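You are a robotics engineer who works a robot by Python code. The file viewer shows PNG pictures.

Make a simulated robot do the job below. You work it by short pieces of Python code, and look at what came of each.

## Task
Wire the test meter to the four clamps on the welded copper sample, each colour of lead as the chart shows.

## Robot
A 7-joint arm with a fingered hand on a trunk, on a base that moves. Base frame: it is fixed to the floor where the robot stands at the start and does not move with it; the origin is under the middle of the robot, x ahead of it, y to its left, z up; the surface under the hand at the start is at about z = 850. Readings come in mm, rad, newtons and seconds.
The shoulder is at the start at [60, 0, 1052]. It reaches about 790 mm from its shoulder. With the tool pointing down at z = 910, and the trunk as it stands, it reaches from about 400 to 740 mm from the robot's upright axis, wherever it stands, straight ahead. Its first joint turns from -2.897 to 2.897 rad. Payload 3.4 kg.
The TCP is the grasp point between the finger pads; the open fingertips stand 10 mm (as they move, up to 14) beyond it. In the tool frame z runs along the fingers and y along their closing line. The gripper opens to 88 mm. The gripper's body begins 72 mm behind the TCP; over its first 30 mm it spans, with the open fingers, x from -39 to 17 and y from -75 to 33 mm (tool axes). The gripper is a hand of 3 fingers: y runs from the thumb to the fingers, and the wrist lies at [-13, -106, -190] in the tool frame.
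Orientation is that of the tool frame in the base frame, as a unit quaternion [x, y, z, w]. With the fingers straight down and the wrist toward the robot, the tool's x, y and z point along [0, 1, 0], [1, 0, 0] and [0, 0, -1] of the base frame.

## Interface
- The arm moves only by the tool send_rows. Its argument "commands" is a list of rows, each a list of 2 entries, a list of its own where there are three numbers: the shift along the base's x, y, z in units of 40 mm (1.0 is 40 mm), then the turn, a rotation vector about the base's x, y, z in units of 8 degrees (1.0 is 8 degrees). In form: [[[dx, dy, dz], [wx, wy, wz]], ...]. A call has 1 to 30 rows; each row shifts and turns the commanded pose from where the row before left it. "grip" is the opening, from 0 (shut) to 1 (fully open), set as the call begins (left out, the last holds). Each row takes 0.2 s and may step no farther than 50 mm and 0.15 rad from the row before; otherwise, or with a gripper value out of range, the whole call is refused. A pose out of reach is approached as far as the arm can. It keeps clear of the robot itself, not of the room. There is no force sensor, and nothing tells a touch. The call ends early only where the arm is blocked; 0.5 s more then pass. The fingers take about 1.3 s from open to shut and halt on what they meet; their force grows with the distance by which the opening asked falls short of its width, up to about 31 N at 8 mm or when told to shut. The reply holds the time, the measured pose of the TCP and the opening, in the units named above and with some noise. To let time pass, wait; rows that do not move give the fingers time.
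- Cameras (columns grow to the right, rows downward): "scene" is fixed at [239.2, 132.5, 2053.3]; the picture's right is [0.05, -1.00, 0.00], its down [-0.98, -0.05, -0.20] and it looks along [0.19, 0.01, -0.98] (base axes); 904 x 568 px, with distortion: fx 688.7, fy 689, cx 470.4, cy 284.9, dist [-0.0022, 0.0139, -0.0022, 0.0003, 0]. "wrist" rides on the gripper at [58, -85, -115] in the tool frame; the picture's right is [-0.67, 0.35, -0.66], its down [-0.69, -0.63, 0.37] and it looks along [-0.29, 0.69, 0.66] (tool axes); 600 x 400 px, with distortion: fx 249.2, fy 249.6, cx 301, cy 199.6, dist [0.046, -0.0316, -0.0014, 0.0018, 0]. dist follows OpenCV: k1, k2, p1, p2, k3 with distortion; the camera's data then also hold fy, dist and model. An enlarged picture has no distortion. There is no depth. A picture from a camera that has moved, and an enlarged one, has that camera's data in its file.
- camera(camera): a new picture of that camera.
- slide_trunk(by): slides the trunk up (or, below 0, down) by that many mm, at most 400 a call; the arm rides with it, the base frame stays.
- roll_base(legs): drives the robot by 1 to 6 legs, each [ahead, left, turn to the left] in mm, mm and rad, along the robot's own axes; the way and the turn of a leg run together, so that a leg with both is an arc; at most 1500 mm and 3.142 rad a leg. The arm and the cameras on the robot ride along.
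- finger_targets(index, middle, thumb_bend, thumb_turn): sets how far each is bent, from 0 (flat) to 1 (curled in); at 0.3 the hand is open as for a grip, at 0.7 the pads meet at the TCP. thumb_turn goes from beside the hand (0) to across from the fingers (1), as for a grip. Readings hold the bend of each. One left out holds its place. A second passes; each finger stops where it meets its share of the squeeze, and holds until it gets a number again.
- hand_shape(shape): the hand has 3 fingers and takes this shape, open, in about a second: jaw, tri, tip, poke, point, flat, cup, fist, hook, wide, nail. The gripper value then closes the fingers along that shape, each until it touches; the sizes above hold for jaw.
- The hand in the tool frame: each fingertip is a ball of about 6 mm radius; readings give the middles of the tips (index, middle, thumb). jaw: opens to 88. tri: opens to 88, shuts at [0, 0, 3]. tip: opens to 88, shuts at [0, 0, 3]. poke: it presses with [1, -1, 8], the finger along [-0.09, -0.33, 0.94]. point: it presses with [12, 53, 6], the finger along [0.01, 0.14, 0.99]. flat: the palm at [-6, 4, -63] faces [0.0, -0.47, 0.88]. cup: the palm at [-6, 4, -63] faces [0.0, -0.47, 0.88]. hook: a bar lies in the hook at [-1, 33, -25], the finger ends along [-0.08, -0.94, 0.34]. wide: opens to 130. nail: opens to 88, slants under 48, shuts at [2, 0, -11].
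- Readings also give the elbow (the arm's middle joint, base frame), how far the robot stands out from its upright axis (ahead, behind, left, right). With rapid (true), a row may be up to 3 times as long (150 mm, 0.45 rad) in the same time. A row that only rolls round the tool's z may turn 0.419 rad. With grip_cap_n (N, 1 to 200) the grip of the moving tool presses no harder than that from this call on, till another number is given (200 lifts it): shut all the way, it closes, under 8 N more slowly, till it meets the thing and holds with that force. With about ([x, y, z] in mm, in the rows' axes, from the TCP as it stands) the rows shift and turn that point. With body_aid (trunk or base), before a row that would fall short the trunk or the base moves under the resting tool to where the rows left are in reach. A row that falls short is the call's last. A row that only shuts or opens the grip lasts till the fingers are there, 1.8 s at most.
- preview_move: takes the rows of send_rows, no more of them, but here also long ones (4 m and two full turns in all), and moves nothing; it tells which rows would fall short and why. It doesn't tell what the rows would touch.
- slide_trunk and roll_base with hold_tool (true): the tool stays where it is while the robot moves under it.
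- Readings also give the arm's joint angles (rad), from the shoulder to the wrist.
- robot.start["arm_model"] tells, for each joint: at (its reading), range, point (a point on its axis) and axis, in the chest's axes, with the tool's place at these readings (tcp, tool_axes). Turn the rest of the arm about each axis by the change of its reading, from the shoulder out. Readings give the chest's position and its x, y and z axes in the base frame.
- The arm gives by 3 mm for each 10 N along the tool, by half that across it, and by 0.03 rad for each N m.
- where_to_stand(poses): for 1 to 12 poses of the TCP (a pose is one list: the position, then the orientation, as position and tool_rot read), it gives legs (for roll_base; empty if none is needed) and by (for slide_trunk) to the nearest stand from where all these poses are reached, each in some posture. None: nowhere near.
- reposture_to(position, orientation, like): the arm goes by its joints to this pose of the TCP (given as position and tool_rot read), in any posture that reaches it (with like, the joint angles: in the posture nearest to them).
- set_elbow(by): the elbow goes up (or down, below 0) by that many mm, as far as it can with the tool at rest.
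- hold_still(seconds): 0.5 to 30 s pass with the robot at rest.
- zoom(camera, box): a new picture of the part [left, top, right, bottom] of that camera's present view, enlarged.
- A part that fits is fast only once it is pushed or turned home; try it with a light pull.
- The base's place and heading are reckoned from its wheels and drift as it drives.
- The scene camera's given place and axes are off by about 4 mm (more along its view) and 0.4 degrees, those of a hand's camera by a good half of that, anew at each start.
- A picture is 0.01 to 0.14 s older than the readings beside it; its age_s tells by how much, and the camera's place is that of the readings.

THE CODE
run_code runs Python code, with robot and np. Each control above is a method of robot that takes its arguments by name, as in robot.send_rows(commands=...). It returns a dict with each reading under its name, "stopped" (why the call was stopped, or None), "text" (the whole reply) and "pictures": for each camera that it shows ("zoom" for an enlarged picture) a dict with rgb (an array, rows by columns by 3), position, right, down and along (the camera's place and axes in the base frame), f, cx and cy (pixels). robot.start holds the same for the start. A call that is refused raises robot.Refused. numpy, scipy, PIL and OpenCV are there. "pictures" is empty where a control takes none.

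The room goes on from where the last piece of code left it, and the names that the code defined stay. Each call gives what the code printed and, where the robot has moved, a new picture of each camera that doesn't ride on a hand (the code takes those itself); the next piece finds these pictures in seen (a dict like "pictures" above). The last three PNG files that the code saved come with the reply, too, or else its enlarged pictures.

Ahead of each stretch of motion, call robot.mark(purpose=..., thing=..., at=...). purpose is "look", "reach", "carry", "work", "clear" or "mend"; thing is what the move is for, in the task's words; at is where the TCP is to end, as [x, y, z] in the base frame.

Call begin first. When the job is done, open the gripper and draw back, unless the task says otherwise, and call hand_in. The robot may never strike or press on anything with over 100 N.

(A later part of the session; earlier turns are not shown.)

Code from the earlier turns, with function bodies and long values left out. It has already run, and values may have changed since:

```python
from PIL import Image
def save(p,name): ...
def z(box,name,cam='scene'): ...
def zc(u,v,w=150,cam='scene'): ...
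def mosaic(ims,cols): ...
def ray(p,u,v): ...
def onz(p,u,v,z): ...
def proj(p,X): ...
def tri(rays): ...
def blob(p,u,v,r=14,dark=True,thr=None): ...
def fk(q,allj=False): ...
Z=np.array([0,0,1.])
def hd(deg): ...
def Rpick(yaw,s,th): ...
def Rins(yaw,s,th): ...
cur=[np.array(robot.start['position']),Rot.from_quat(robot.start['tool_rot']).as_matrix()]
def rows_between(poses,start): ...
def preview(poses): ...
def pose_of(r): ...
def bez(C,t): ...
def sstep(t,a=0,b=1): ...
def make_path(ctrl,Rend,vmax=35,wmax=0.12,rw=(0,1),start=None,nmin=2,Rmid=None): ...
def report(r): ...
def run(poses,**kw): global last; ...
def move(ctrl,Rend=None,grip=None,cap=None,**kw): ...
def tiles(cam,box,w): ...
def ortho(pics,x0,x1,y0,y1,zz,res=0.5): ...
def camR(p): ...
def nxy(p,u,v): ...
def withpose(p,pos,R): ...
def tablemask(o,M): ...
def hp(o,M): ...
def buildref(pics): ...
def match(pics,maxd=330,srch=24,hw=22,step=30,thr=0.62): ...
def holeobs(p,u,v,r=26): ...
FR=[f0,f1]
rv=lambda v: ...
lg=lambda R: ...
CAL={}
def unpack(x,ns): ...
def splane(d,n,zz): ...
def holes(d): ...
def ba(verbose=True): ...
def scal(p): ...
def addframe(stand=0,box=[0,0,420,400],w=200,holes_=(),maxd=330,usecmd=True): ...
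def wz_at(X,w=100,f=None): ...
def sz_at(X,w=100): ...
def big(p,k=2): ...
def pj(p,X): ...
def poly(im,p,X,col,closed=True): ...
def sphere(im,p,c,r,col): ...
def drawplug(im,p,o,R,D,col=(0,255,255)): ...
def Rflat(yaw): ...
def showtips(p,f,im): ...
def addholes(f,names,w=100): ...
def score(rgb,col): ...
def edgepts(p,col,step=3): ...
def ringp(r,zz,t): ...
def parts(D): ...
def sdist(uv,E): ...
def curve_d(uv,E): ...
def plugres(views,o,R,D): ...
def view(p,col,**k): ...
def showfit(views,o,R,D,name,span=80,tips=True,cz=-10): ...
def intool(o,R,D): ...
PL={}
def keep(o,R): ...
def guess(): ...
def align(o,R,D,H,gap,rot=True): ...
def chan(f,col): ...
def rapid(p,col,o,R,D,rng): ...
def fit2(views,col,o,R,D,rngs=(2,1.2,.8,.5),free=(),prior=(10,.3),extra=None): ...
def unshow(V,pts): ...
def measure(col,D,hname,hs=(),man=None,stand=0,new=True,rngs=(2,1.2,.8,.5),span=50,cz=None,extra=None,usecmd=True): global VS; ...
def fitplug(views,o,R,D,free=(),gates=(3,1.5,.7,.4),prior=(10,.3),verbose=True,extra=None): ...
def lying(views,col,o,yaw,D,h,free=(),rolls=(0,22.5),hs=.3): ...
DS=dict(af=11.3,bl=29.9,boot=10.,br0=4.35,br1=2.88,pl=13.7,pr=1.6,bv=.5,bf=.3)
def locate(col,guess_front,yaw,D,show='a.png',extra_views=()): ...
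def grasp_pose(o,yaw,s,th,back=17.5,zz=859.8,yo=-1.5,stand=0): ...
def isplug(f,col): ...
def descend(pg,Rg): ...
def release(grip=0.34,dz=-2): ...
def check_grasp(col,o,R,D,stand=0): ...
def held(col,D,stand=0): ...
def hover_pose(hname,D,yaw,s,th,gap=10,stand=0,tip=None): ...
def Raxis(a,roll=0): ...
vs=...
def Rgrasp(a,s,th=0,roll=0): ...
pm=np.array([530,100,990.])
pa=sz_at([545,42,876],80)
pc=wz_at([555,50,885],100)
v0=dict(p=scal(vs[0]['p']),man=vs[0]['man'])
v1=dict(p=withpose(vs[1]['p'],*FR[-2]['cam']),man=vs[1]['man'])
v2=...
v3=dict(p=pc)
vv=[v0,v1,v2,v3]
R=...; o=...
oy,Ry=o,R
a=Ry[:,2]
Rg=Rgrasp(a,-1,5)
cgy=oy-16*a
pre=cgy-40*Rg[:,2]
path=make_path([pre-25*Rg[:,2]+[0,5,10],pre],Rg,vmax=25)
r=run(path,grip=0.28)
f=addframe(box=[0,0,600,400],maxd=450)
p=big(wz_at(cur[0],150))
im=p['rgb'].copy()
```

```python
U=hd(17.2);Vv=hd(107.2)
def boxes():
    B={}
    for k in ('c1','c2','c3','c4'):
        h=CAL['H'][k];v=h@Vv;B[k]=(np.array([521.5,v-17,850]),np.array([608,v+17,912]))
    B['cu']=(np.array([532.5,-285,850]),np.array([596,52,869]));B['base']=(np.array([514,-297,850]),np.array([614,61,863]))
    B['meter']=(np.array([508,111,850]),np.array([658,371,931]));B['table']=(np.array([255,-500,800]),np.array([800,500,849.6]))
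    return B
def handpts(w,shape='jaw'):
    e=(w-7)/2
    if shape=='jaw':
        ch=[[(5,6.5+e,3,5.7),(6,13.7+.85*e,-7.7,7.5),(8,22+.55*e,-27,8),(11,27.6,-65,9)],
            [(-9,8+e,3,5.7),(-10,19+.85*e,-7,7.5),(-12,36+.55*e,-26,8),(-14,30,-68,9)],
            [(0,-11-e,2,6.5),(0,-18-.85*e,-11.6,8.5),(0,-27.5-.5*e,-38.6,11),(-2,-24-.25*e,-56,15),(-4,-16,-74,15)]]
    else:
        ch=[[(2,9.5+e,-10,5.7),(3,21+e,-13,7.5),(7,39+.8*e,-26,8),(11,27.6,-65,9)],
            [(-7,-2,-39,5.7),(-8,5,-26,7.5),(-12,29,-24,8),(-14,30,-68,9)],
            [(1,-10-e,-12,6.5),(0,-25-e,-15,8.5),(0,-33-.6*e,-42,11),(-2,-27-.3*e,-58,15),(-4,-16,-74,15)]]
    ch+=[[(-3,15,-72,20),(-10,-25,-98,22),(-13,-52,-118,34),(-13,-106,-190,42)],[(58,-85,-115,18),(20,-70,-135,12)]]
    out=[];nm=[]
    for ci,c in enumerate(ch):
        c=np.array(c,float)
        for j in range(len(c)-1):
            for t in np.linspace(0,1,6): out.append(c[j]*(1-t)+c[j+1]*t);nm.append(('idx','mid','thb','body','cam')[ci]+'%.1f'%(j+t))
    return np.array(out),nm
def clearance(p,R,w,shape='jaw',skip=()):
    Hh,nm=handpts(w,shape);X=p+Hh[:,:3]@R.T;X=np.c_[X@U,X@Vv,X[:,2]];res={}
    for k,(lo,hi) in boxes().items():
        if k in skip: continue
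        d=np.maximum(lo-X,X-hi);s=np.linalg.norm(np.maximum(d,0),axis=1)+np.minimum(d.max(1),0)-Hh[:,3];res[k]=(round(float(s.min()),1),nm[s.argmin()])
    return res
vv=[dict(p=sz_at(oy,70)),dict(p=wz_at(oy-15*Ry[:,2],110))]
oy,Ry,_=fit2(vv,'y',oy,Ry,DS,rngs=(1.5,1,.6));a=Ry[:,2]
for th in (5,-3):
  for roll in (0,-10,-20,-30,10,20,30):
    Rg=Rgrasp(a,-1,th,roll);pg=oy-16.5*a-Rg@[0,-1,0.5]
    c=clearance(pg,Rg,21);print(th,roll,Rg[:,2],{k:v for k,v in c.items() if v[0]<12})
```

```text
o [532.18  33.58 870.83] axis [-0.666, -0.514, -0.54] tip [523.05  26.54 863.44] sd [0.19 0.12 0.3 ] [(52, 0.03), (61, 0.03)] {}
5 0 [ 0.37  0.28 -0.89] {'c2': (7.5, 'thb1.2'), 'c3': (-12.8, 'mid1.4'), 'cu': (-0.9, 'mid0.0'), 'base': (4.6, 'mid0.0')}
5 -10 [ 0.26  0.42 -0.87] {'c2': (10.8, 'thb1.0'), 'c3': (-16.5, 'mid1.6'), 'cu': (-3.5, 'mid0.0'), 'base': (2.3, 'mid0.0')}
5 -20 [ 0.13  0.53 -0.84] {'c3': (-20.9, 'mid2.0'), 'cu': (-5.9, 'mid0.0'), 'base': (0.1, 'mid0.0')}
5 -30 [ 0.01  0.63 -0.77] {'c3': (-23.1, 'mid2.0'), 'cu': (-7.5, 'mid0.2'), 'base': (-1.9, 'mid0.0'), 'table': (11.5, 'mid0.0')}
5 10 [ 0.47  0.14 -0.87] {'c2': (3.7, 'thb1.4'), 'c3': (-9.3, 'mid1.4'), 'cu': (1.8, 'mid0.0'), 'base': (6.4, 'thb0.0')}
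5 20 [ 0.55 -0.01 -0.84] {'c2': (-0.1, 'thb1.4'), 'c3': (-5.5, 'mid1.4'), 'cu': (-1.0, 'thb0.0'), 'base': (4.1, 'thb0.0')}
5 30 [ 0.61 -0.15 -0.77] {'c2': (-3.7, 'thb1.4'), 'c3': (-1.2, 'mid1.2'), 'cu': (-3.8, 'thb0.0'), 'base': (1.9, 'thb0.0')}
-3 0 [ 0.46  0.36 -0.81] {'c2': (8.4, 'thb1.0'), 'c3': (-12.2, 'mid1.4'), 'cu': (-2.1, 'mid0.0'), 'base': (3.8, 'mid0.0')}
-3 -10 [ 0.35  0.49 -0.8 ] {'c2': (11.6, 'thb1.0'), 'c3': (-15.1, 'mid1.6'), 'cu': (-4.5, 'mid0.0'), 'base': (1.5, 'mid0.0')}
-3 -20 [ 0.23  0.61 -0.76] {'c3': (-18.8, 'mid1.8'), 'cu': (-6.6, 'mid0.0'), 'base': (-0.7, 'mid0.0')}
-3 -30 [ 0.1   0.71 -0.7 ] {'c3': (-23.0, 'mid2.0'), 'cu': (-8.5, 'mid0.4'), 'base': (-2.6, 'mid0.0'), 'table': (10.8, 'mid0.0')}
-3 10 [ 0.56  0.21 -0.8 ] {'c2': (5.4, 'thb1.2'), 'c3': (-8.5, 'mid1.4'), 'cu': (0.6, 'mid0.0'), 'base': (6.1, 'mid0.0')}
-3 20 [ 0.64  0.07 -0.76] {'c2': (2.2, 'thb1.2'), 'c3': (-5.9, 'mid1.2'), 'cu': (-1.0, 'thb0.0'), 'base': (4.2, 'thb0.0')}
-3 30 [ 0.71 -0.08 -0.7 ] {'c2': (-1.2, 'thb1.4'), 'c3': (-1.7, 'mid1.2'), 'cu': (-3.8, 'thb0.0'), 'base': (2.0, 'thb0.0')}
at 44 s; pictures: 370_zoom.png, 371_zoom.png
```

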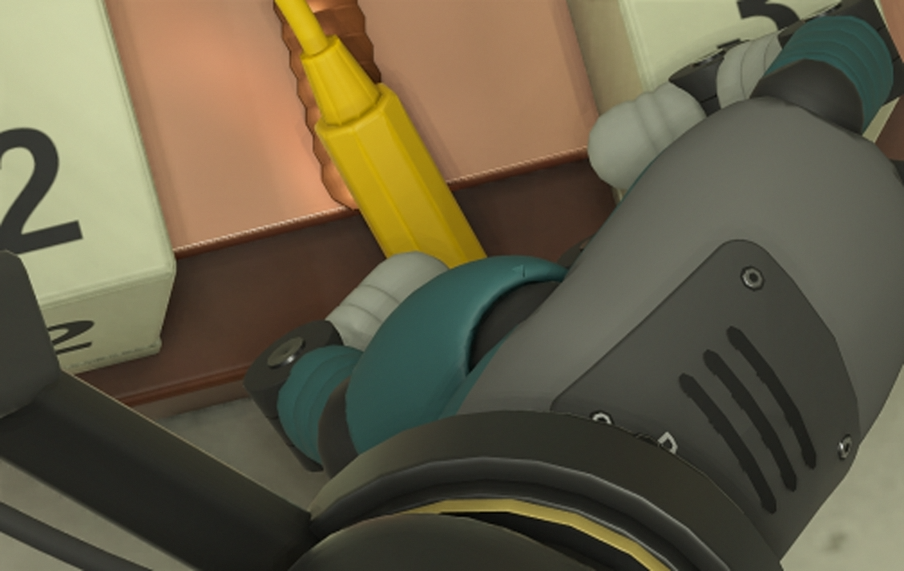

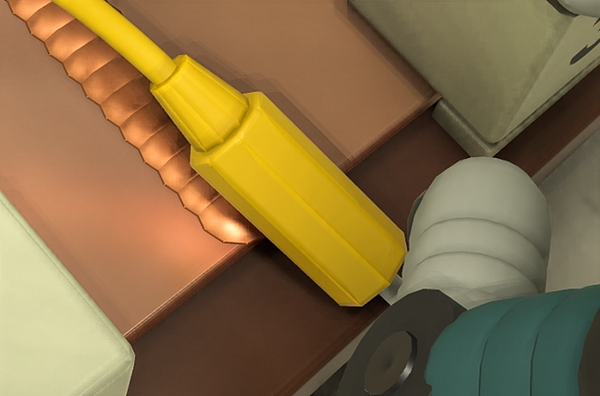

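```python
out=[]
for s in (-1,1):
 for th in (8,3,-3):
  for dyaw in (10,0,-10,-15,-20,-25,-30):
   for roll in (-20,-10,0,5,10,15,20,25):
    for back in (15,17):
     for yo in (-2,0,2):
      a2=rv([0,0,np.radians(dyaw)])@a
      Rg=Rgrasp(a2,s,th,roll);pg=oy-back*a-Rg@[0,yo,1.0]
      m=[];
      for d in (0,10,25):
        c=clearance(pg-d*Rg[:,2],Rg,20);m.append(min(c.values()))
      out.append((min(m)[0],s,th,dyaw,roll,back,yo,min(m)[1]))
out.sort(reverse=True)
for o_ in out[:12]: print(o_)
for dy in (-10,-15,-20): print([o_ for o_ in out if o_[3]==dy and o_[2]>0][:3])
```

```text
(-0.7, -1, -3, -15, 5, 15, 2, 'mid1.2')
(-0.9, -1, -3, -15, 10, 15, 0, 'thb1.4')
(-1.0, -1, -3, -10, 15, 15, 0, 'mid1.2')
(-1.1, -1, -3, -20, 5, 15, 0, 'thb1.4')
(-1.5, -1, -3, -10, 20, 15, -2, 'thb0.0')
(-1.5, -1, -3, -10, 10, 15, 2, 'mid1.2')
(-1.5, -1, -3, -20, 0, 15, 2, 'idx2.0')
(-1.6, -1, 3, -10, 10, 15, 2, 'mid1.2')
(-1.6, -1, -3, -10, 15, 15, 2, 'thb1.4')
(-1.6, -1, -3, -15, 15, 15, -2, 'thb1.6')
(-1.7, -1, 3, -15, 10, 15, -2, 'mid1.0')
(-1.7, -1, 3, -15, 5, 15, 2, 'thb1.4')
[(-1.6, -1, 3, -10, 10, 15, 2, 'mid1.2'), (-2.0, -1, 3, -10, 15, 15, 0, 'thb1.4'), (-2.4, -1, 3, -10, 15, 15, -2, 'mid1.0')]
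[(-1.7, -1, 3, -15, 10, 15, -2, 'mid1.0'), (-1.7, -1, 3, -15, 5, 15, 2, 'thb1.4'), (-2.2, -1, 3, -15, 5, 15, 0, 'mid1.2')]
[(-1.7, -1, 3, -20, 0, 15, 2, 'idx2.2'), (-2.9, -1, 3, -20, 5, 17, -2, 'thb1.8'), (-2.9, -1, 3, -20, 5, 15, 0, 'thb1.6')]
at 44 s; pictures: none, as the robot has not moved
```

```python
_hp=handpts
def handpts(w,shape='jaw'):
    if shape!='tip': return _hp(w,shape)
    e=(w-7)/2
    ch=[[(1,7.5+e,3,5.7),(2.5,14.7+.85*e,-7.7,7.5),(6,23+.55*e,-27,8),(11,27.6,-65,9)],
        [(-7,-2,-39,5.7),(-8,5,-26,7.5),(-12,29,-24,8),(-14,30,-68,9)],
        [(0,-10-e,2,6.5),(0,-17-.85*e,-11.6,8.5),(0,-27-.5*e,-38.6,11),(-2,-24-.25*e,-56,15),(-4,-16,-74,15)],
        [(-3,15,-72,20),(-10,-25,-98,22),(-13,-52,-118,34),(-13,-106,-190,42)],[(58,-85,-115,18),(20,-70,-135,12)]]
    out=[];nm=[]
    for ci,c in enumerate(ch):
        c=np.array(c,float)
        for j in range(len(c)-1):
            for t in np.linspace(0,1,6): out.append(c[j]*(1-t)+c[j+1]*t);nm.append(('idx','mid','thb','body','cam')[ci]+'%.1f'%(j+t))
    return np.array(out),nm
out=[]
for th in (8,4,0):
  for dyaw in (0,-5,-10,-15):
   for roll in (0,5,10,15,20):
     for yo in (-1,0,1):
      a2=rv([0,0,np.radians(dyaw)])@a
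      Rg=Rgrasp(a2,-1,th,roll);pg=oy-16*a-Rg@[0,yo,1.0]
      m=[min(clearance(pg-d*Rg[:,2],Rg,20,'tip').values()) for d in (0,10,25)]
      out.append((min(m)[0],th,dyaw,roll,yo,min(m)[1]))
out.sort(reverse=True)
for dy in (0,-5,-10,-15): print([o_ for o_ in out if o_[2]==dy][:4])
```

```text
[(0.9, 0, 0, 15, 1, 'mid2.0'), (0.5, 0, 0, 15, 0, 'idx2.0'), (0.1, 4, 0, 15, 1, 'mid2.0'), (-0.3, 8, 0, 20, -1, 'thb0.0')]
[(0.4, 4, -5, 15, -1, 'thb0.0'), (0.3, 0, -5, 15, 0, 'thb0.0'), (0.1, 4, -5, 15, 0, 'thb1.4'), (0.1, 0, -5, 15, 1, 'thb0.0')]
[(-0.0, 0, -10, 10, 1, 'thb1.4'), (-0.5, 4, -10, 10, 0, 'idx2.0'), (-0.7, 0, -10, 15, -1, 'thb1.6'), (-0.8, 0, -10, 10, 0, 'idx2.0')]
[(-1.3, 0, -15, 10, -1, 'thb1.6'), (-1.5, 4, -15, 5, 1, 'idx2.0'), (-1.6, 0, -15, 5, 1, 'idx2.0'), (-1.9, 0, -15, 10, 0, 'thb1.6')]
at 44 s; pictures: none, as the robot has not moved
```

```python
a2=rv([0,0,np.radians(-10)])@a
Rg=Rgrasp(a2,-1,2,12);pg=oy-16*a-Rg@[0,1,1.0]+[-.6,.4,.4]
print(pg,clearance(pg,Rg,20))
pre=pg-66*Rg[:,2];print(pre,clearance(pre,Rg,88))
r=move([pre],Rg,vmax=20)
r=robot.hand_shape(shape='jaw');last=r
path=[(pre+d*Rg[:,2],Rg) for d in (0,1,3,7,13,21,30,38,44,48,50)]
print([min(clearance(p,R_,20).values()) for p,R_ in path])
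r=run(path,grip=0.235)
f=addframe(box=[0,0,600,400],maxd=450);ba(1)
p=big(wz_at(cur[0],150));im=p['rgb'].copy();showtips(p,f,im);drawplug(im,p,oy,Ry,DS);Image.fromarray(im).save('a.png')
save(sz_at(cur[0],100),'b.png')
print(f['T'][1].T@(oy-16*a-f['T'][0]))
```

```text
[541.35  43.08 880.53] {'c1': (64.7, 'cam0.0'), 'c2': (-2.1, 'thb1.4'), 'c3': (-1.3, 'mid1.2'), 'c4': (77.2, 'mid2.0'), 'cu': (0.8, 'thb0.0'), 'base': (6.3, 'thb0.0'), 'meter': (120.9, 'cam0.0'), 'table': (19.7, 'thb0.0')}
[505.86  39.96 936.09] {'c1': (66.6, 'thb0.0'), 'c2': (25.3, 'thb0.0'), 'c3': (31.1, 'idx0.0'), 'c4': (83.0, 'mid0.6'), 'cu': (62.6, 'thb0.0'), 'base': (59.4, 'thb0.0'), 'meter': (150.1, 'cam0.0'), 'table': (69.3, 'thb0.0')}
t 46.0 pos [507.3  38.  937. ] err [ 1.44 -1.96  0.91] roterr(deg) [ 0.06 -0.08 -0.12] w 24.6 stopped None
  tips [[1.8, 18.2, -9.7], [-6.8, -2.4, -39.2], [0.9, -18.8, -12.3]] q [-1.524, 0.724, -1.279, 2.206, 2.459, -0.286, -0.668]
[(27.7, 'thb0.0'), (26.8, 'thb0.0'), (25.1, 'thb0.0'), (21.9, 'thb0.0'), (17.5, 'thb0.0'), (13.0, 'thb0.0'), (9.6, 'thb0.4'), (6.6, 'thb0.8'), (4.4, 'thb1.0'), (2.9, 'thb1.0'), (2.3, 'thb1.0')]
t 50.7 pos [532.6  39.7 895.8] err [-0.15 -2.63  1.8 ] roterr(deg) [ 0.06 -0.08 -0.12] w 18.9 stopped None
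  tips [[5.6, 16.3, 3.1], [-10.1, 15.2, 3.3], [-0.8, -15.8, 3.7]] q [-1.335, 0.866, -1.105, 2.096, 2.414, -0.23, -0.529]
scene [-1.15  0.17 -2.11  2.59 -3.01 -4.99] tz 849.72+-0.38 zc 912.07 zm 930.00+-5.00 mount [ 0.26  1.37  0.87  0.06  0.01 -0.07] sd [0.25 0.41 0.26 0.89 0.84 0.93] nom [-0.32  0.21  0.78  1.47  2.04 -0.8 ] stands []
 true-cmd [ 0.28 -0.29  0.85] [ 0.1  -0.08 -0.12] true-meas [ 0.43  2.34 -0.95] [ 0.05  0.   -0.  ] true-pic [-0.8  -0.34  0.54] [ 0.06 -0.02 -0.02] med 0.06 240 {}
tip [544.73  29.38 897.95]
tip [532.44  24.28 889.54]
tip [528.84  56.43 888.58]
[-0.46  0.99 18.22]
at 51 s; pictures: scene, a.png, b.png
```

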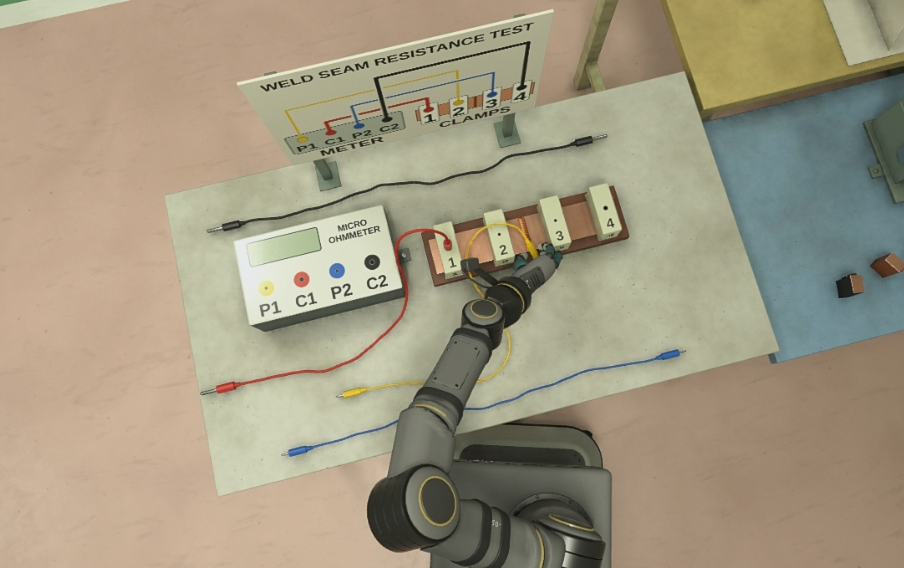

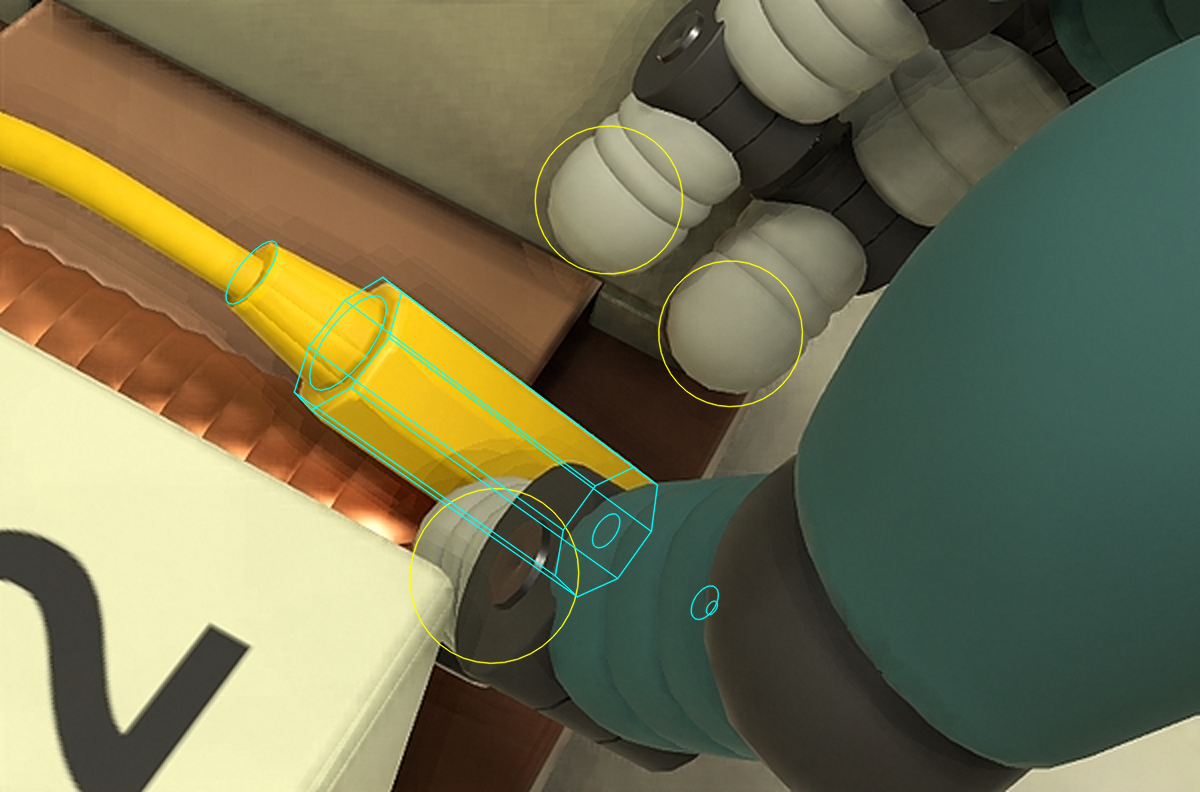

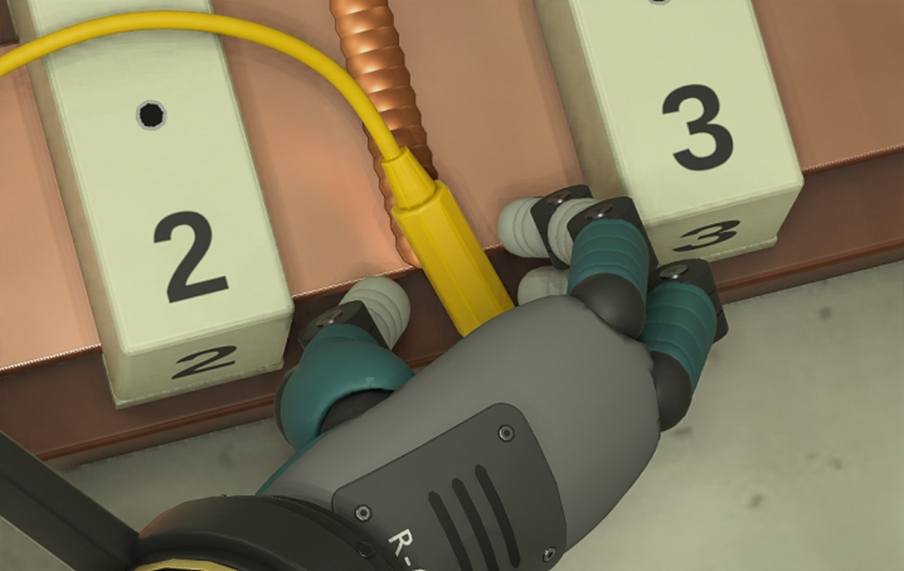

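```python
p0=cur[0].copy()
r=run([(p0+d*Rg[:,2],Rg) for d in (3,8,13,16.5,17.8)])
f=addframe(box=[0,0,600,400],maxd=450,usecmd=False);ba(1)
vv=[dict(p=sz_at(oy,70)),dict(p=wz_at(oy-15*Ry[:,2],110))]
oy,Ry,_=fit2(vv,'y',oy,Ry,DS,rngs=(2,1.5,1,.6));keep(oy,Ry);showfit(vv,oy,Ry,DS,'b.png',span=80)
print('plug grasp point in tool',PL['o']-16*PL['R'][:,2],PL['R'][:,2])
```

```text
t 52.3 pos [538.3  42.4 882. ] err [-4.02 -0.77  2.98] roterr(deg) [-0.12 -0.27 -0.64] w 18.8 stopped None
  tips [[5.6, 16.3, 3.1], [-8.9, 13.1, 2.9], [-0.8, -15.8, 3.7]] q [-1.292, 0.92, -1.063, 2.053, 2.426, -0.227, -0.501]
scene [-1.33  0.24 -2.19  2.52 -3.08 -5.  ] tz 849.76+-0.38 zc 912.12 zm 930.00+-5.00 mount [ 0.29  1.26  0.81  0.07  0.04 -0.1 ] sd [0.24 0.39 0.25 0.88 0.82 0.92] nom [-0.32  0.2   0.82  1.49  2.09 -0.85] stands []
 true-cmd [-3.29  0.04  3.19] [-0.15 -0.31 -0.62] true-meas [0.73 0.81 0.21] [-0.03 -0.03  0.02] true-pic [-0.47  0.11  1.09] [ 0.04 -0.01  0.01] med 0.06 187 {}
o [531.38  35.72 871.13] axis [-0.712, -0.487, -0.505] tip [521.62  29.04 864.21] sd [0.12 0.07 0.13] [(83, 0.05), (74, 0.11)] {}
plug grasp point in tool [1.45 0.47 4.56] [-0.99  0.11  0.02]
at 52 s; pictures: scene, b.png
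```

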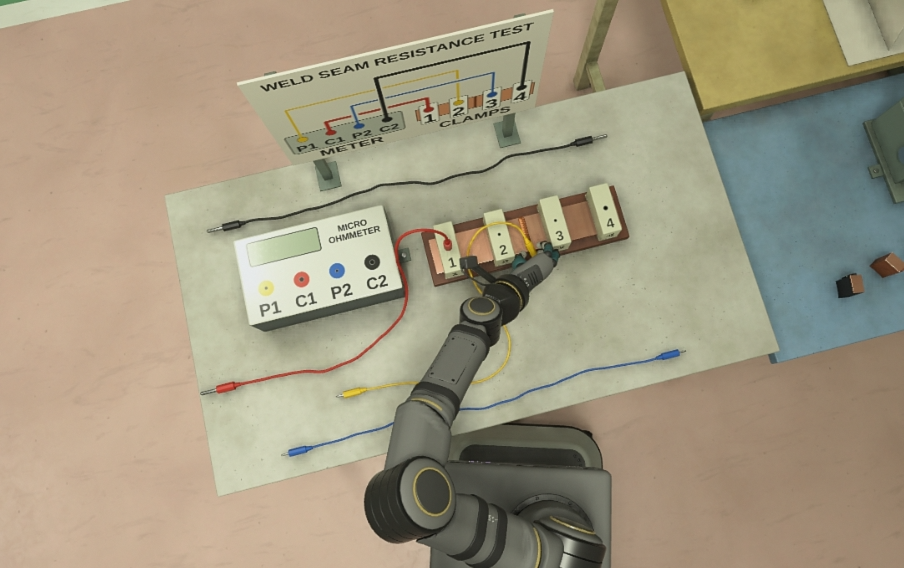

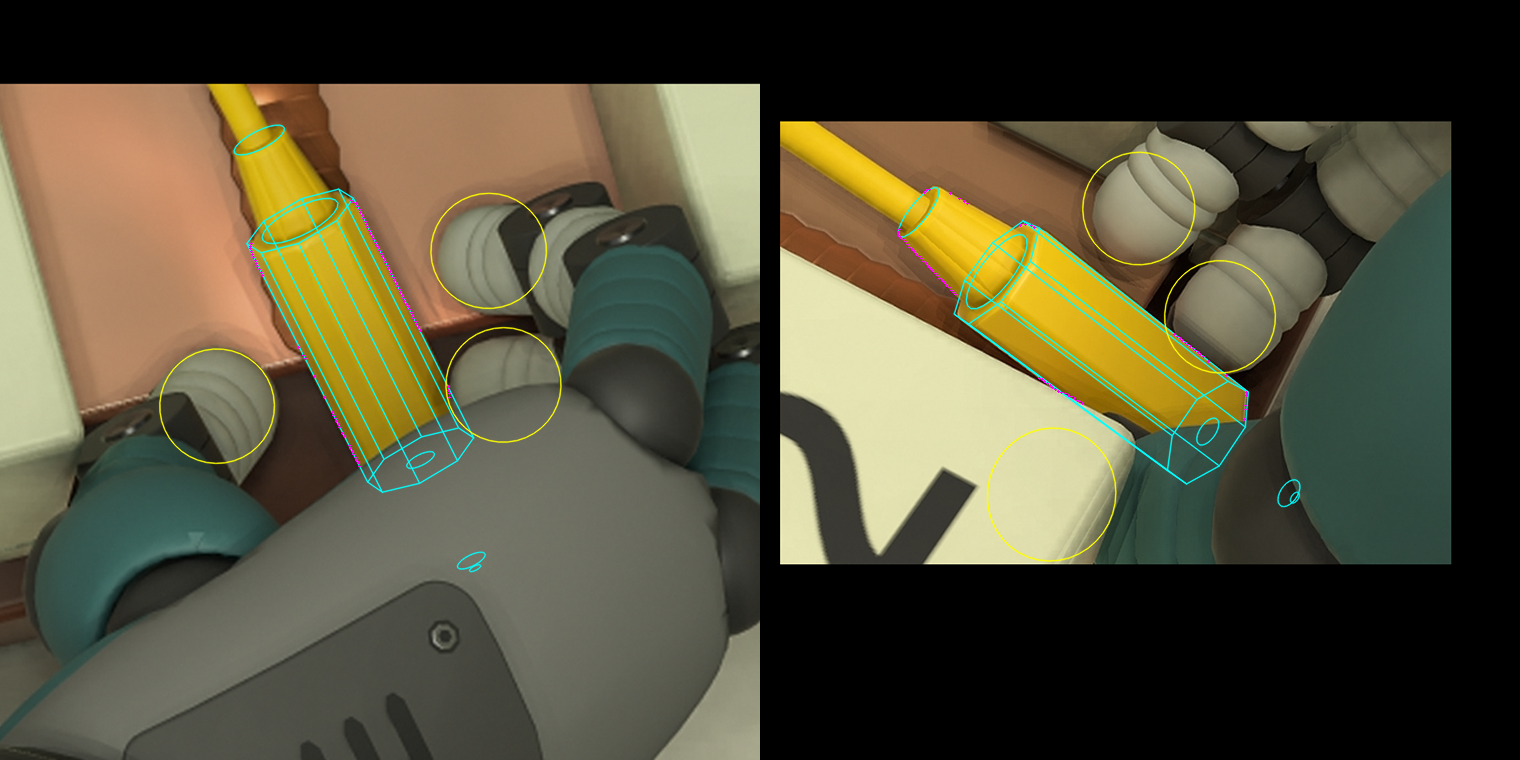

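```python
pn=cur[0]-1.2*Rg[:,1]
r=run([(pn,Rg)]*2,grip=0.165,grip_cap_n=15)
def look_in(col,D,o,R,ex=None,name='b.png',back=16):
    f=addframe(box=[0,0,600,400],maxd=450,usecmd=False);ba(1)
    vv=[dict(p=sz_at(o-15*R[:,2],70)),dict(p=wz_at(o-15*R[:,2],110))]
    o,R,_=fit2(vv,col,o,R,D,rngs=(3,2,1,.6),extra=ex);keep(o,R);showfit(vv,o,R,D,name,span=70)
    print('plug grasp point in tool',PL['o']-back*PL['R'][:,2],PL['R'][:,2])
    for t in last['fingertips']:
        d=np.array(t)-PL['o'];s=d@PL['R'][:,2];print('   tip along %.1f'%s,'off',d-s*PL['R'][:,2],end='')
    print();return o,R
oy,Ry=look_in('y',DS,oy,Ry)
```

```text
t 53.4 pos [541.   43.1 880.3] err [-0.9  -1.17  1.49] roterr(deg) [-0.06 -0.14 -0.5 ] w 14.6 stopped None
  tips [[5.4, 11.9, 2.1], [-8.9, 9.8, 1.1], [1.1, -8.7, 0.4]] q [-1.288, 0.925, -1.061, 2.049, 2.426, -0.222, -0.499]
scene [-1.08  0.21 -2.36  2.51 -2.98 -5.01] tz 849.74+-0.38 zc 912.09 zm 930.00+-5.00 mount [ 0.25  1.38  0.82  0.15  0.16 -0.04] sd [0.24 0.37 0.25 0.86 0.8  0.91] nom [-0.34  0.19  0.89  1.62  2.09 -0.87] stands []
 true-cmd [-1.08 -1.18  1.26] [ 0.02 -0.26 -0.5 ] true-meas [-0.18 -0.01 -0.23] [ 0.08 -0.12  0.  ] true-pic [-0.83 -0.5   2.45] [ 0.12 -0.13 -0.05] med 0.05 150 {}
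o [531.62  38.35 871.15] axis [-0.841, -0.263, -0.473] tip [520.1   34.74 864.67] sd [0.14 0.13 0.19] [(55, 0.13), (97, 0.06)] {}
plug grasp point in tool [2.36 1.72 3.42] [-0.99 -0.13 -0.07]
   tip along -20.3 off [-1.17  9.62 -1.62]   tip along -5.8 off [-1.14  9.42 -1.6 ]   tip along -13.2 off [  1.54 -10.05  -2.82]
at 53 s; pictures: scene, b.png
```

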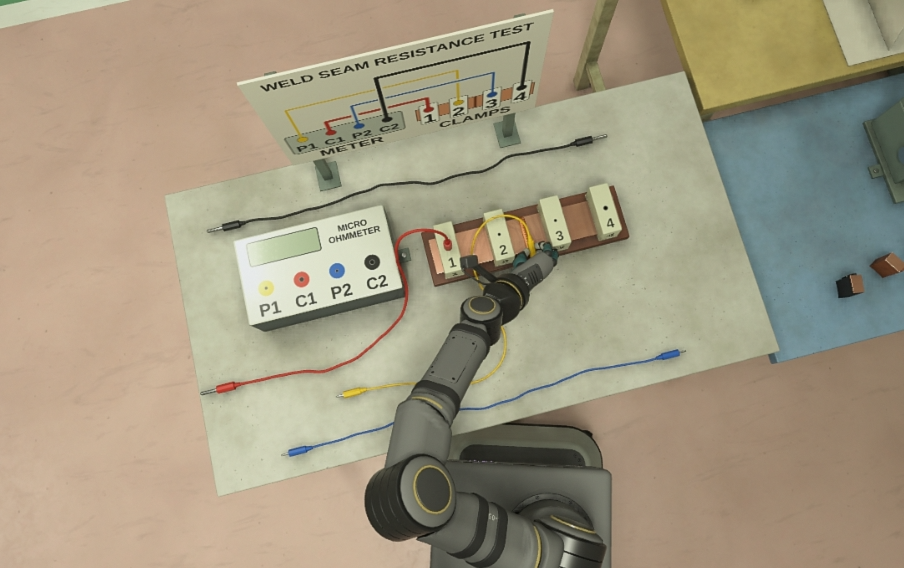

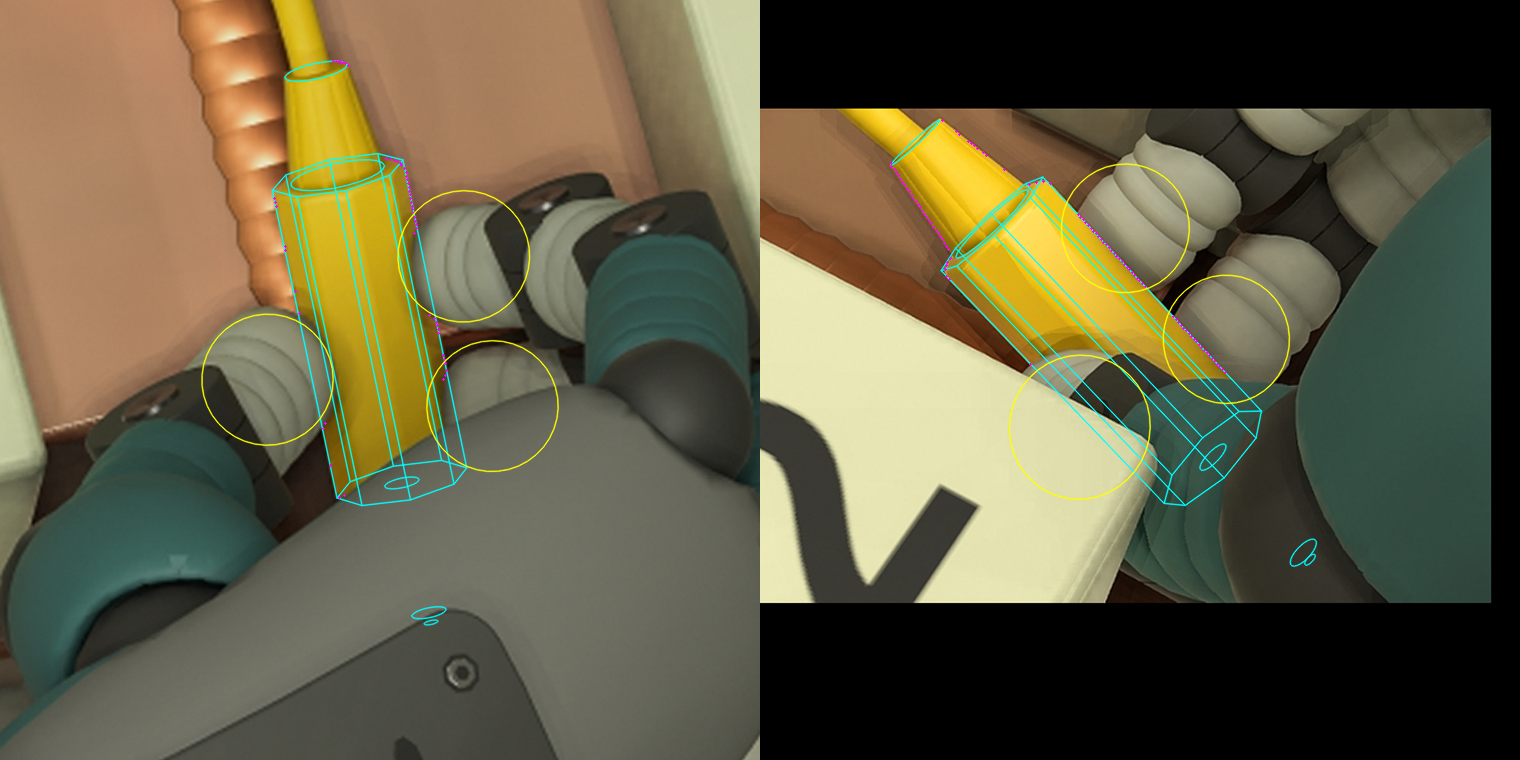

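```python
r=run([(cur[0]+0.5*Rg[:,2],Rg)]*4,grip=0,grip_cap_n=10)
oy,Ry=look_in('y',DS,oy,Ry,name='a.png')
p0=cur[0].copy();up=-Rg[:,2]*0.8+Z*.25
r=run([(p0+d*up,Rg) for d in (2,6,13,22,30,35)])
oy,Ry=guess();oy=oy+35*up
oy,Ry=look_in('y',DS,oy,Ry)
```

```text
t 54.3 pos [541.3  43.2 880.5] err [-0.86 -1.1   2.11] roterr(deg) [ 0.17 -0.2  -0.44] w 14.4 stopped None
  tips [[5.0, 10.7, 1.1], [-8.9, 9.8, 1.1], [1.1, -8.7, 0.4]] q [-1.285, 0.923, -1.059, 2.047, 2.426, -0.222, -0.499]
scene [-0.91  0.24 -2.54  2.45 -2.94 -5.  ] tz 849.73+-0.37 zc 912.07 zm 930.00+-5.00 mount [0.22 1.47 0.82 0.15 0.21 0.01] sd [0.23 0.36 0.24 0.85 0.79 0.9 ] nom [-0.35  0.17  0.96  1.66  2.03 -0.9 ] stands []
 true-cmd [-1.09 -1.05  1.88] [ 0.15 -0.28 -0.51] true-meas [-0.23  0.05 -0.23] [-0.02 -0.08 -0.07] true-pic [-0.8  -0.45  2.45] [ 0.14 -0.13 -0.06] med 0.06 154 {}
o [531.68  38.46 871.09] axis [-0.841, -0.278, -0.463] tip [520.16  34.64 864.74] sd [0.15 0.14 0.18] [(46, 0.14), (96, 0.08)] {}
plug grasp point in tool [2.08 1.41 3.68] [-0.99 -0.11 -0.08]
   tip along -19.8 off [-0.8   8.86 -2.88]   tip along -5.9 off [-0.97  9.55 -1.77]   tip along -13.6 off [ 1.39 -9.83 -3.08]
t 56.1 pos [527.8  42.2 911.2] err [ 0.69 -0.77  0.49] roterr(deg) [ 0.16 -0.06 -0.08] w 12.6 stopped None
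  tips [[5.0, 10.7, 1.1], [-8.9, 9.8, 1.1], [-0.6, -10.2, 2.2]] q [-1.367, 0.794, -1.129, 2.119, 2.374, -0.267, -0.538]
scene [-1.05  0.4  -2.6   2.29 -3.03 -4.98] tz 849.76+-0.37 zc 912.10 zm 930.00+-5.00 mount [ 0.21  1.42  0.81  0.14  0.2  -0.04] sd [0.23 0.35 0.24 0.83 0.77 0.88] nom [-0.37  0.17  0.99  1.63  2.01 -0.97] stands []
 true-cmd [ 0.81 -0.46 -0.34] [ 0.1  -0.08 -0.08] true-meas [ 0.12  0.31 -0.83] [-0.07 -0.02  0.  ] true-pic [-0.1   0.47  0.47] [ 0.09  0.   -0.04] med 0.07 298 {}
o [519.11  36.91 900.13] axis [-0.806, -0.359, -0.47] tip [508.07  31.99 893.69] sd [0.14 0.09 0.16] [(61, 0.13), (168, 0.09)] {}
plug grasp point in tool [1.8  0.84 4.5 ] [-1.   -0.04 -0.06]
   tip along -19.4 off [-0.15  9.74 -3.59]   tip along -5.5 off [-0.18  9.35 -2.8 ]   tip along -13.1 off [  0.52 -10.93  -2.13]
at 56 s; pictures: scene, a.png, b.png
```

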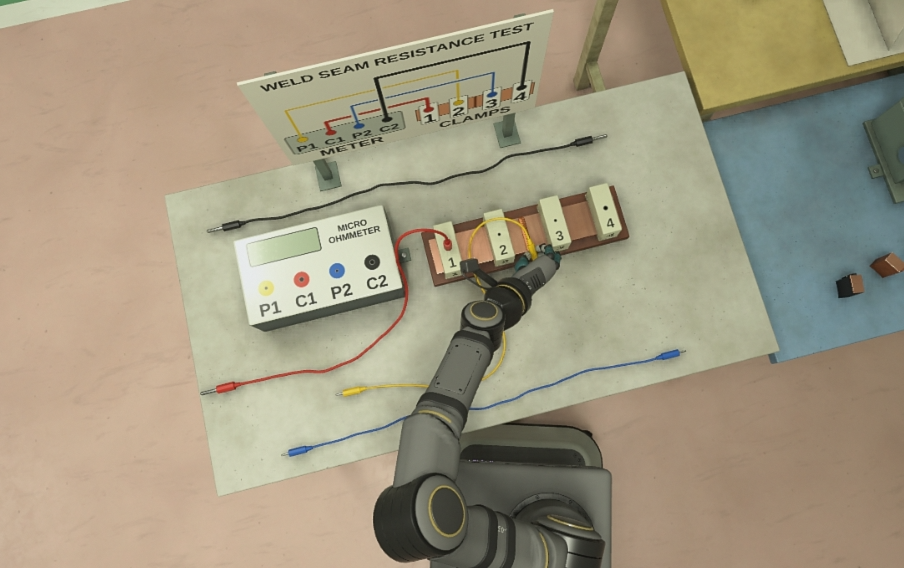

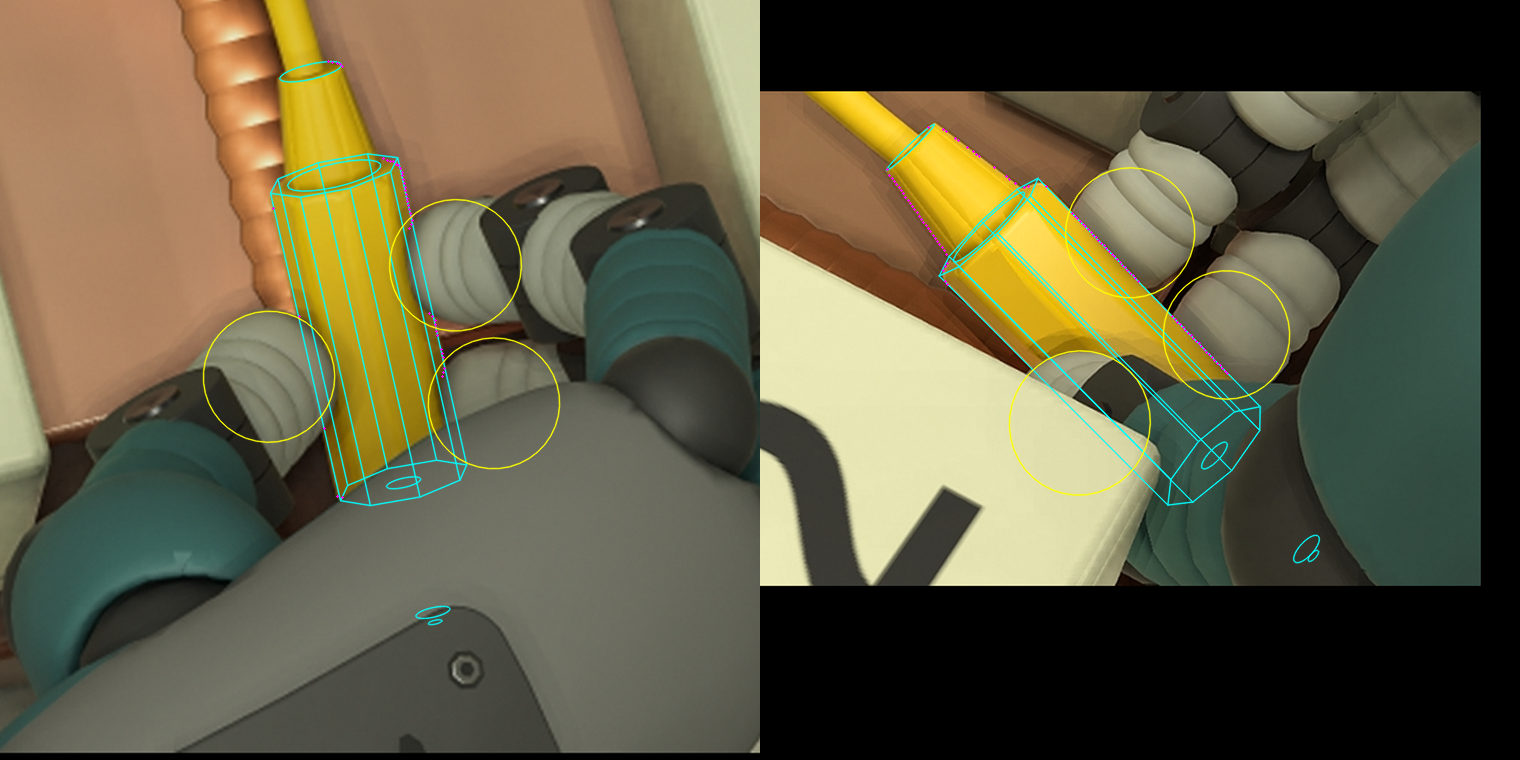

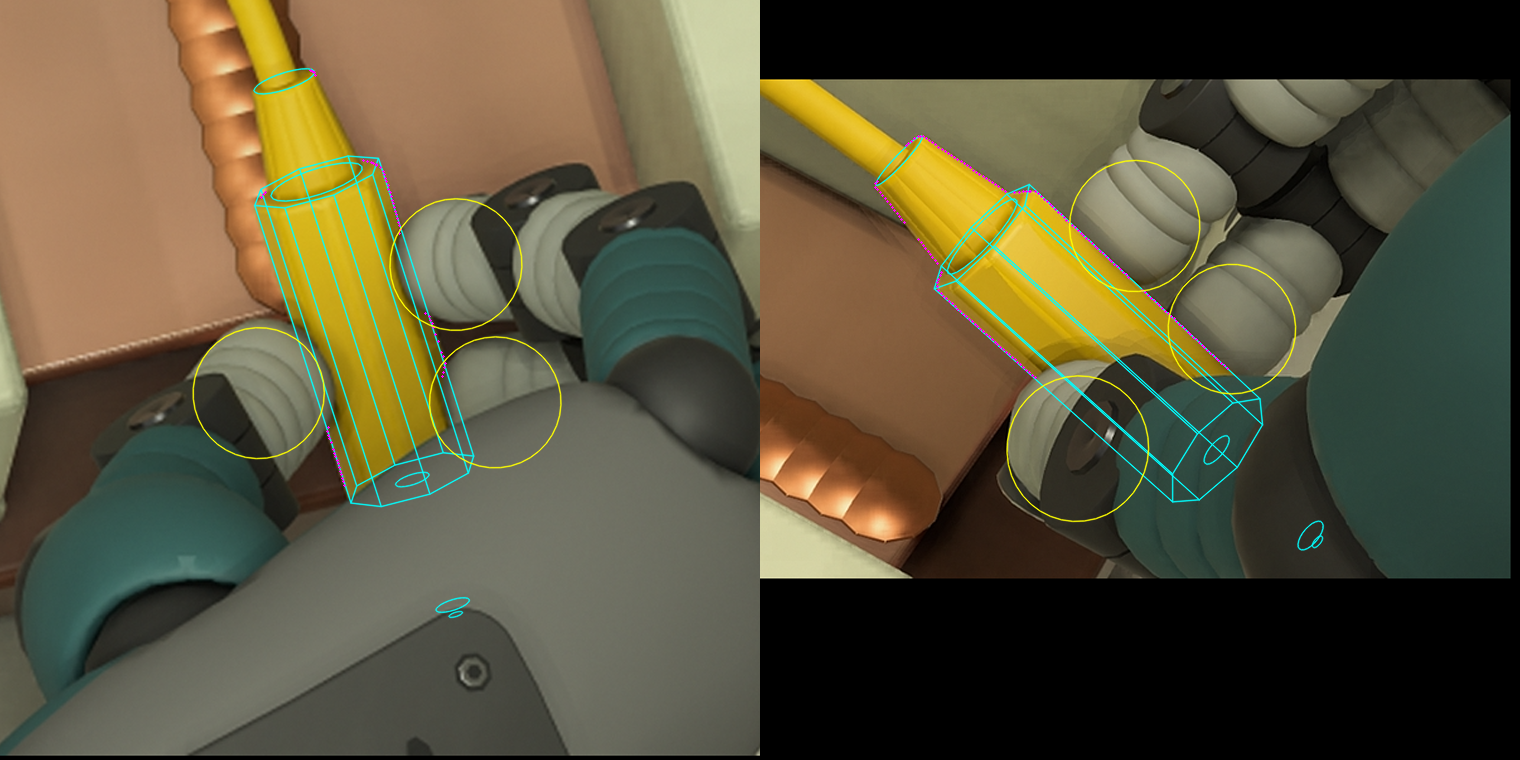

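```python
def Rins_for(yaw,extra=0):
    # tool orientation that makes the held plug vertical, with the tool's z at the given heading
    at=PL['R'][:,2];zt=np.array([0,0,1.]);e=zt-at*(at@zt);e/=np.linalg.norm(e)
    A=np.column_stack([at,e,np.cross(at,e)]);d=hd(yaw);B=np.column_stack([-Z,d,np.cross(-Z,d)])
    return rv(np.cross(Z,d)*np.radians(extra))@B@A.T
def hover2(hname,D,yaw,gap=8,stand=0,extra=0):
    Ri=Rins_for(yaw,extra);tipT=PL['o']+PL['R'][:,2]*D['pl'];sp_,sR_=CAL['stand'][stand]
    return sR_.T@(CAL['H'][hname]+[0,0,gap]-Ri@tipT-sp_),sR_.T@Ri
hov,Ri=hover2('c2',DS,62,gap=8,extra=1.5);hov+=[-.9,1.3,.5]
path=make_path([cur[0]+[-8,0,55],hov+[-8,-20,30],hov],Ri,rw=(0.1,0.9),vmax=20,wmax=0.12)
print([min(clearance(p,R_,12).values()) for p,R_ in path]);print(clearance(hov-[0,0,17],Ri,12))
preview(path)
robot.mark(purpose='carry',thing='yellow lead, right plug to clamp 2',at=list(map(float,hov-[0,0,21])))
r=run(path)
o2,R2=measure('y',DS,'c2',hs=('c2',),rngs=(4,3,2,1.2,.8,.5))
```

```text
[(9.3, 'thb0.4'), (14.8, 'thb0.0'), (22.2, 'thb0.0'), (28.1, 'thb0.0'), (32.9, 'thb0.0'), (36.9, 'thb0.0'), (40.1, 'thb0.0'), (40.2, 'mid0.0'), (39.7, 'mid0.0'), (38.9, 'mid0.0'), (37.7, 'mid0.0'), (35.5, 'mid2.8'), (26.8, 'mid3.0'), (19.2, 'mid3.0'), (16.0, 'mid3.0')]
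{'c1': (58.7, 'thb0.0'), 'c2': (3.0, 'mid0.8'), 'c3': (4.7, 'mid3.0'), 'c4': (91.7, 'body0.0'), 'cu': (38.4, 'mid3.0'), 'base': (40.6, 'body0.4'), 'meter': (162.2, 'thb0.0'), 'table': (17.1, 'body3.0')}
every row is in reach
fingertips at the last pose, as now bent (base frame): [[566.0, 95.0, 954.0], [566.0, 95.0, 940.0], [548.0, 105.0, 948.0]]
t 60.4 pos [556.9  96.7 949.4] err [ 1.6  -3.3   1.07] roterr(deg) [-0.02  0.05  0.13] w 10.1 stopped None
  tips [[4.5, 9.3, 3.5], [-8.6, 9.4, 1.6], [1.2, -9.8, 2.3]] q [-0.375, 0.831, -0.443, 2.126, -0.339, -1.508, 1.943]
c2 (300, 198) (np.float64(331.0632911392405), np.float64(211.5798018712163), np.float64(68.02170613537697))
scene [-1.02 -0.15 -2.15  2.84 -2.91 -5.08] tz 849.53+-0.35 zc 911.64 zm 930.00+-5.00 mount [0.21 1.41 1.   0.06 0.05 0.27] sd [0.22 0.35 0.22 0.82 0.75 0.85] nom [-0.4   0.2   0.99  1.57  1.91 -0.87] stands []
 true-cmd [ 1.86 -1.41  0.93] [-0.07  0.32  0.12] true-meas [ 0.26  1.9  -0.15] [-0.04  0.27 -0.01] true-pic [0.59 1.1  2.08] [-0.06  0.22  0.04] med 0.12 265 {'c2': array([-0.69, -0.25])}
o [557.27 101.73 935.76] axis [-0.155, -0.096, -0.983] tip [555.15 100.42 922.29] sd [0.19 0.07 0.15] [(115, 0.13), (121, 0.12)] {}
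TIP-HOLE [-3.57 -1.17 10.65] front-hole [-1.45  0.14 24.12] in tool [-13.51  -1.8    2.46] [-0.975, -0.123, -0.183]
   tip along -19.1 off [-0.64  8.74 -2.47]   tip along -6.0 off [-0.96 10.46 -1.96]   tip along -13.3 off [ 1.71 -9.64 -2.6 ]
at 60 s; pictures: scene, c.png, b.png
```

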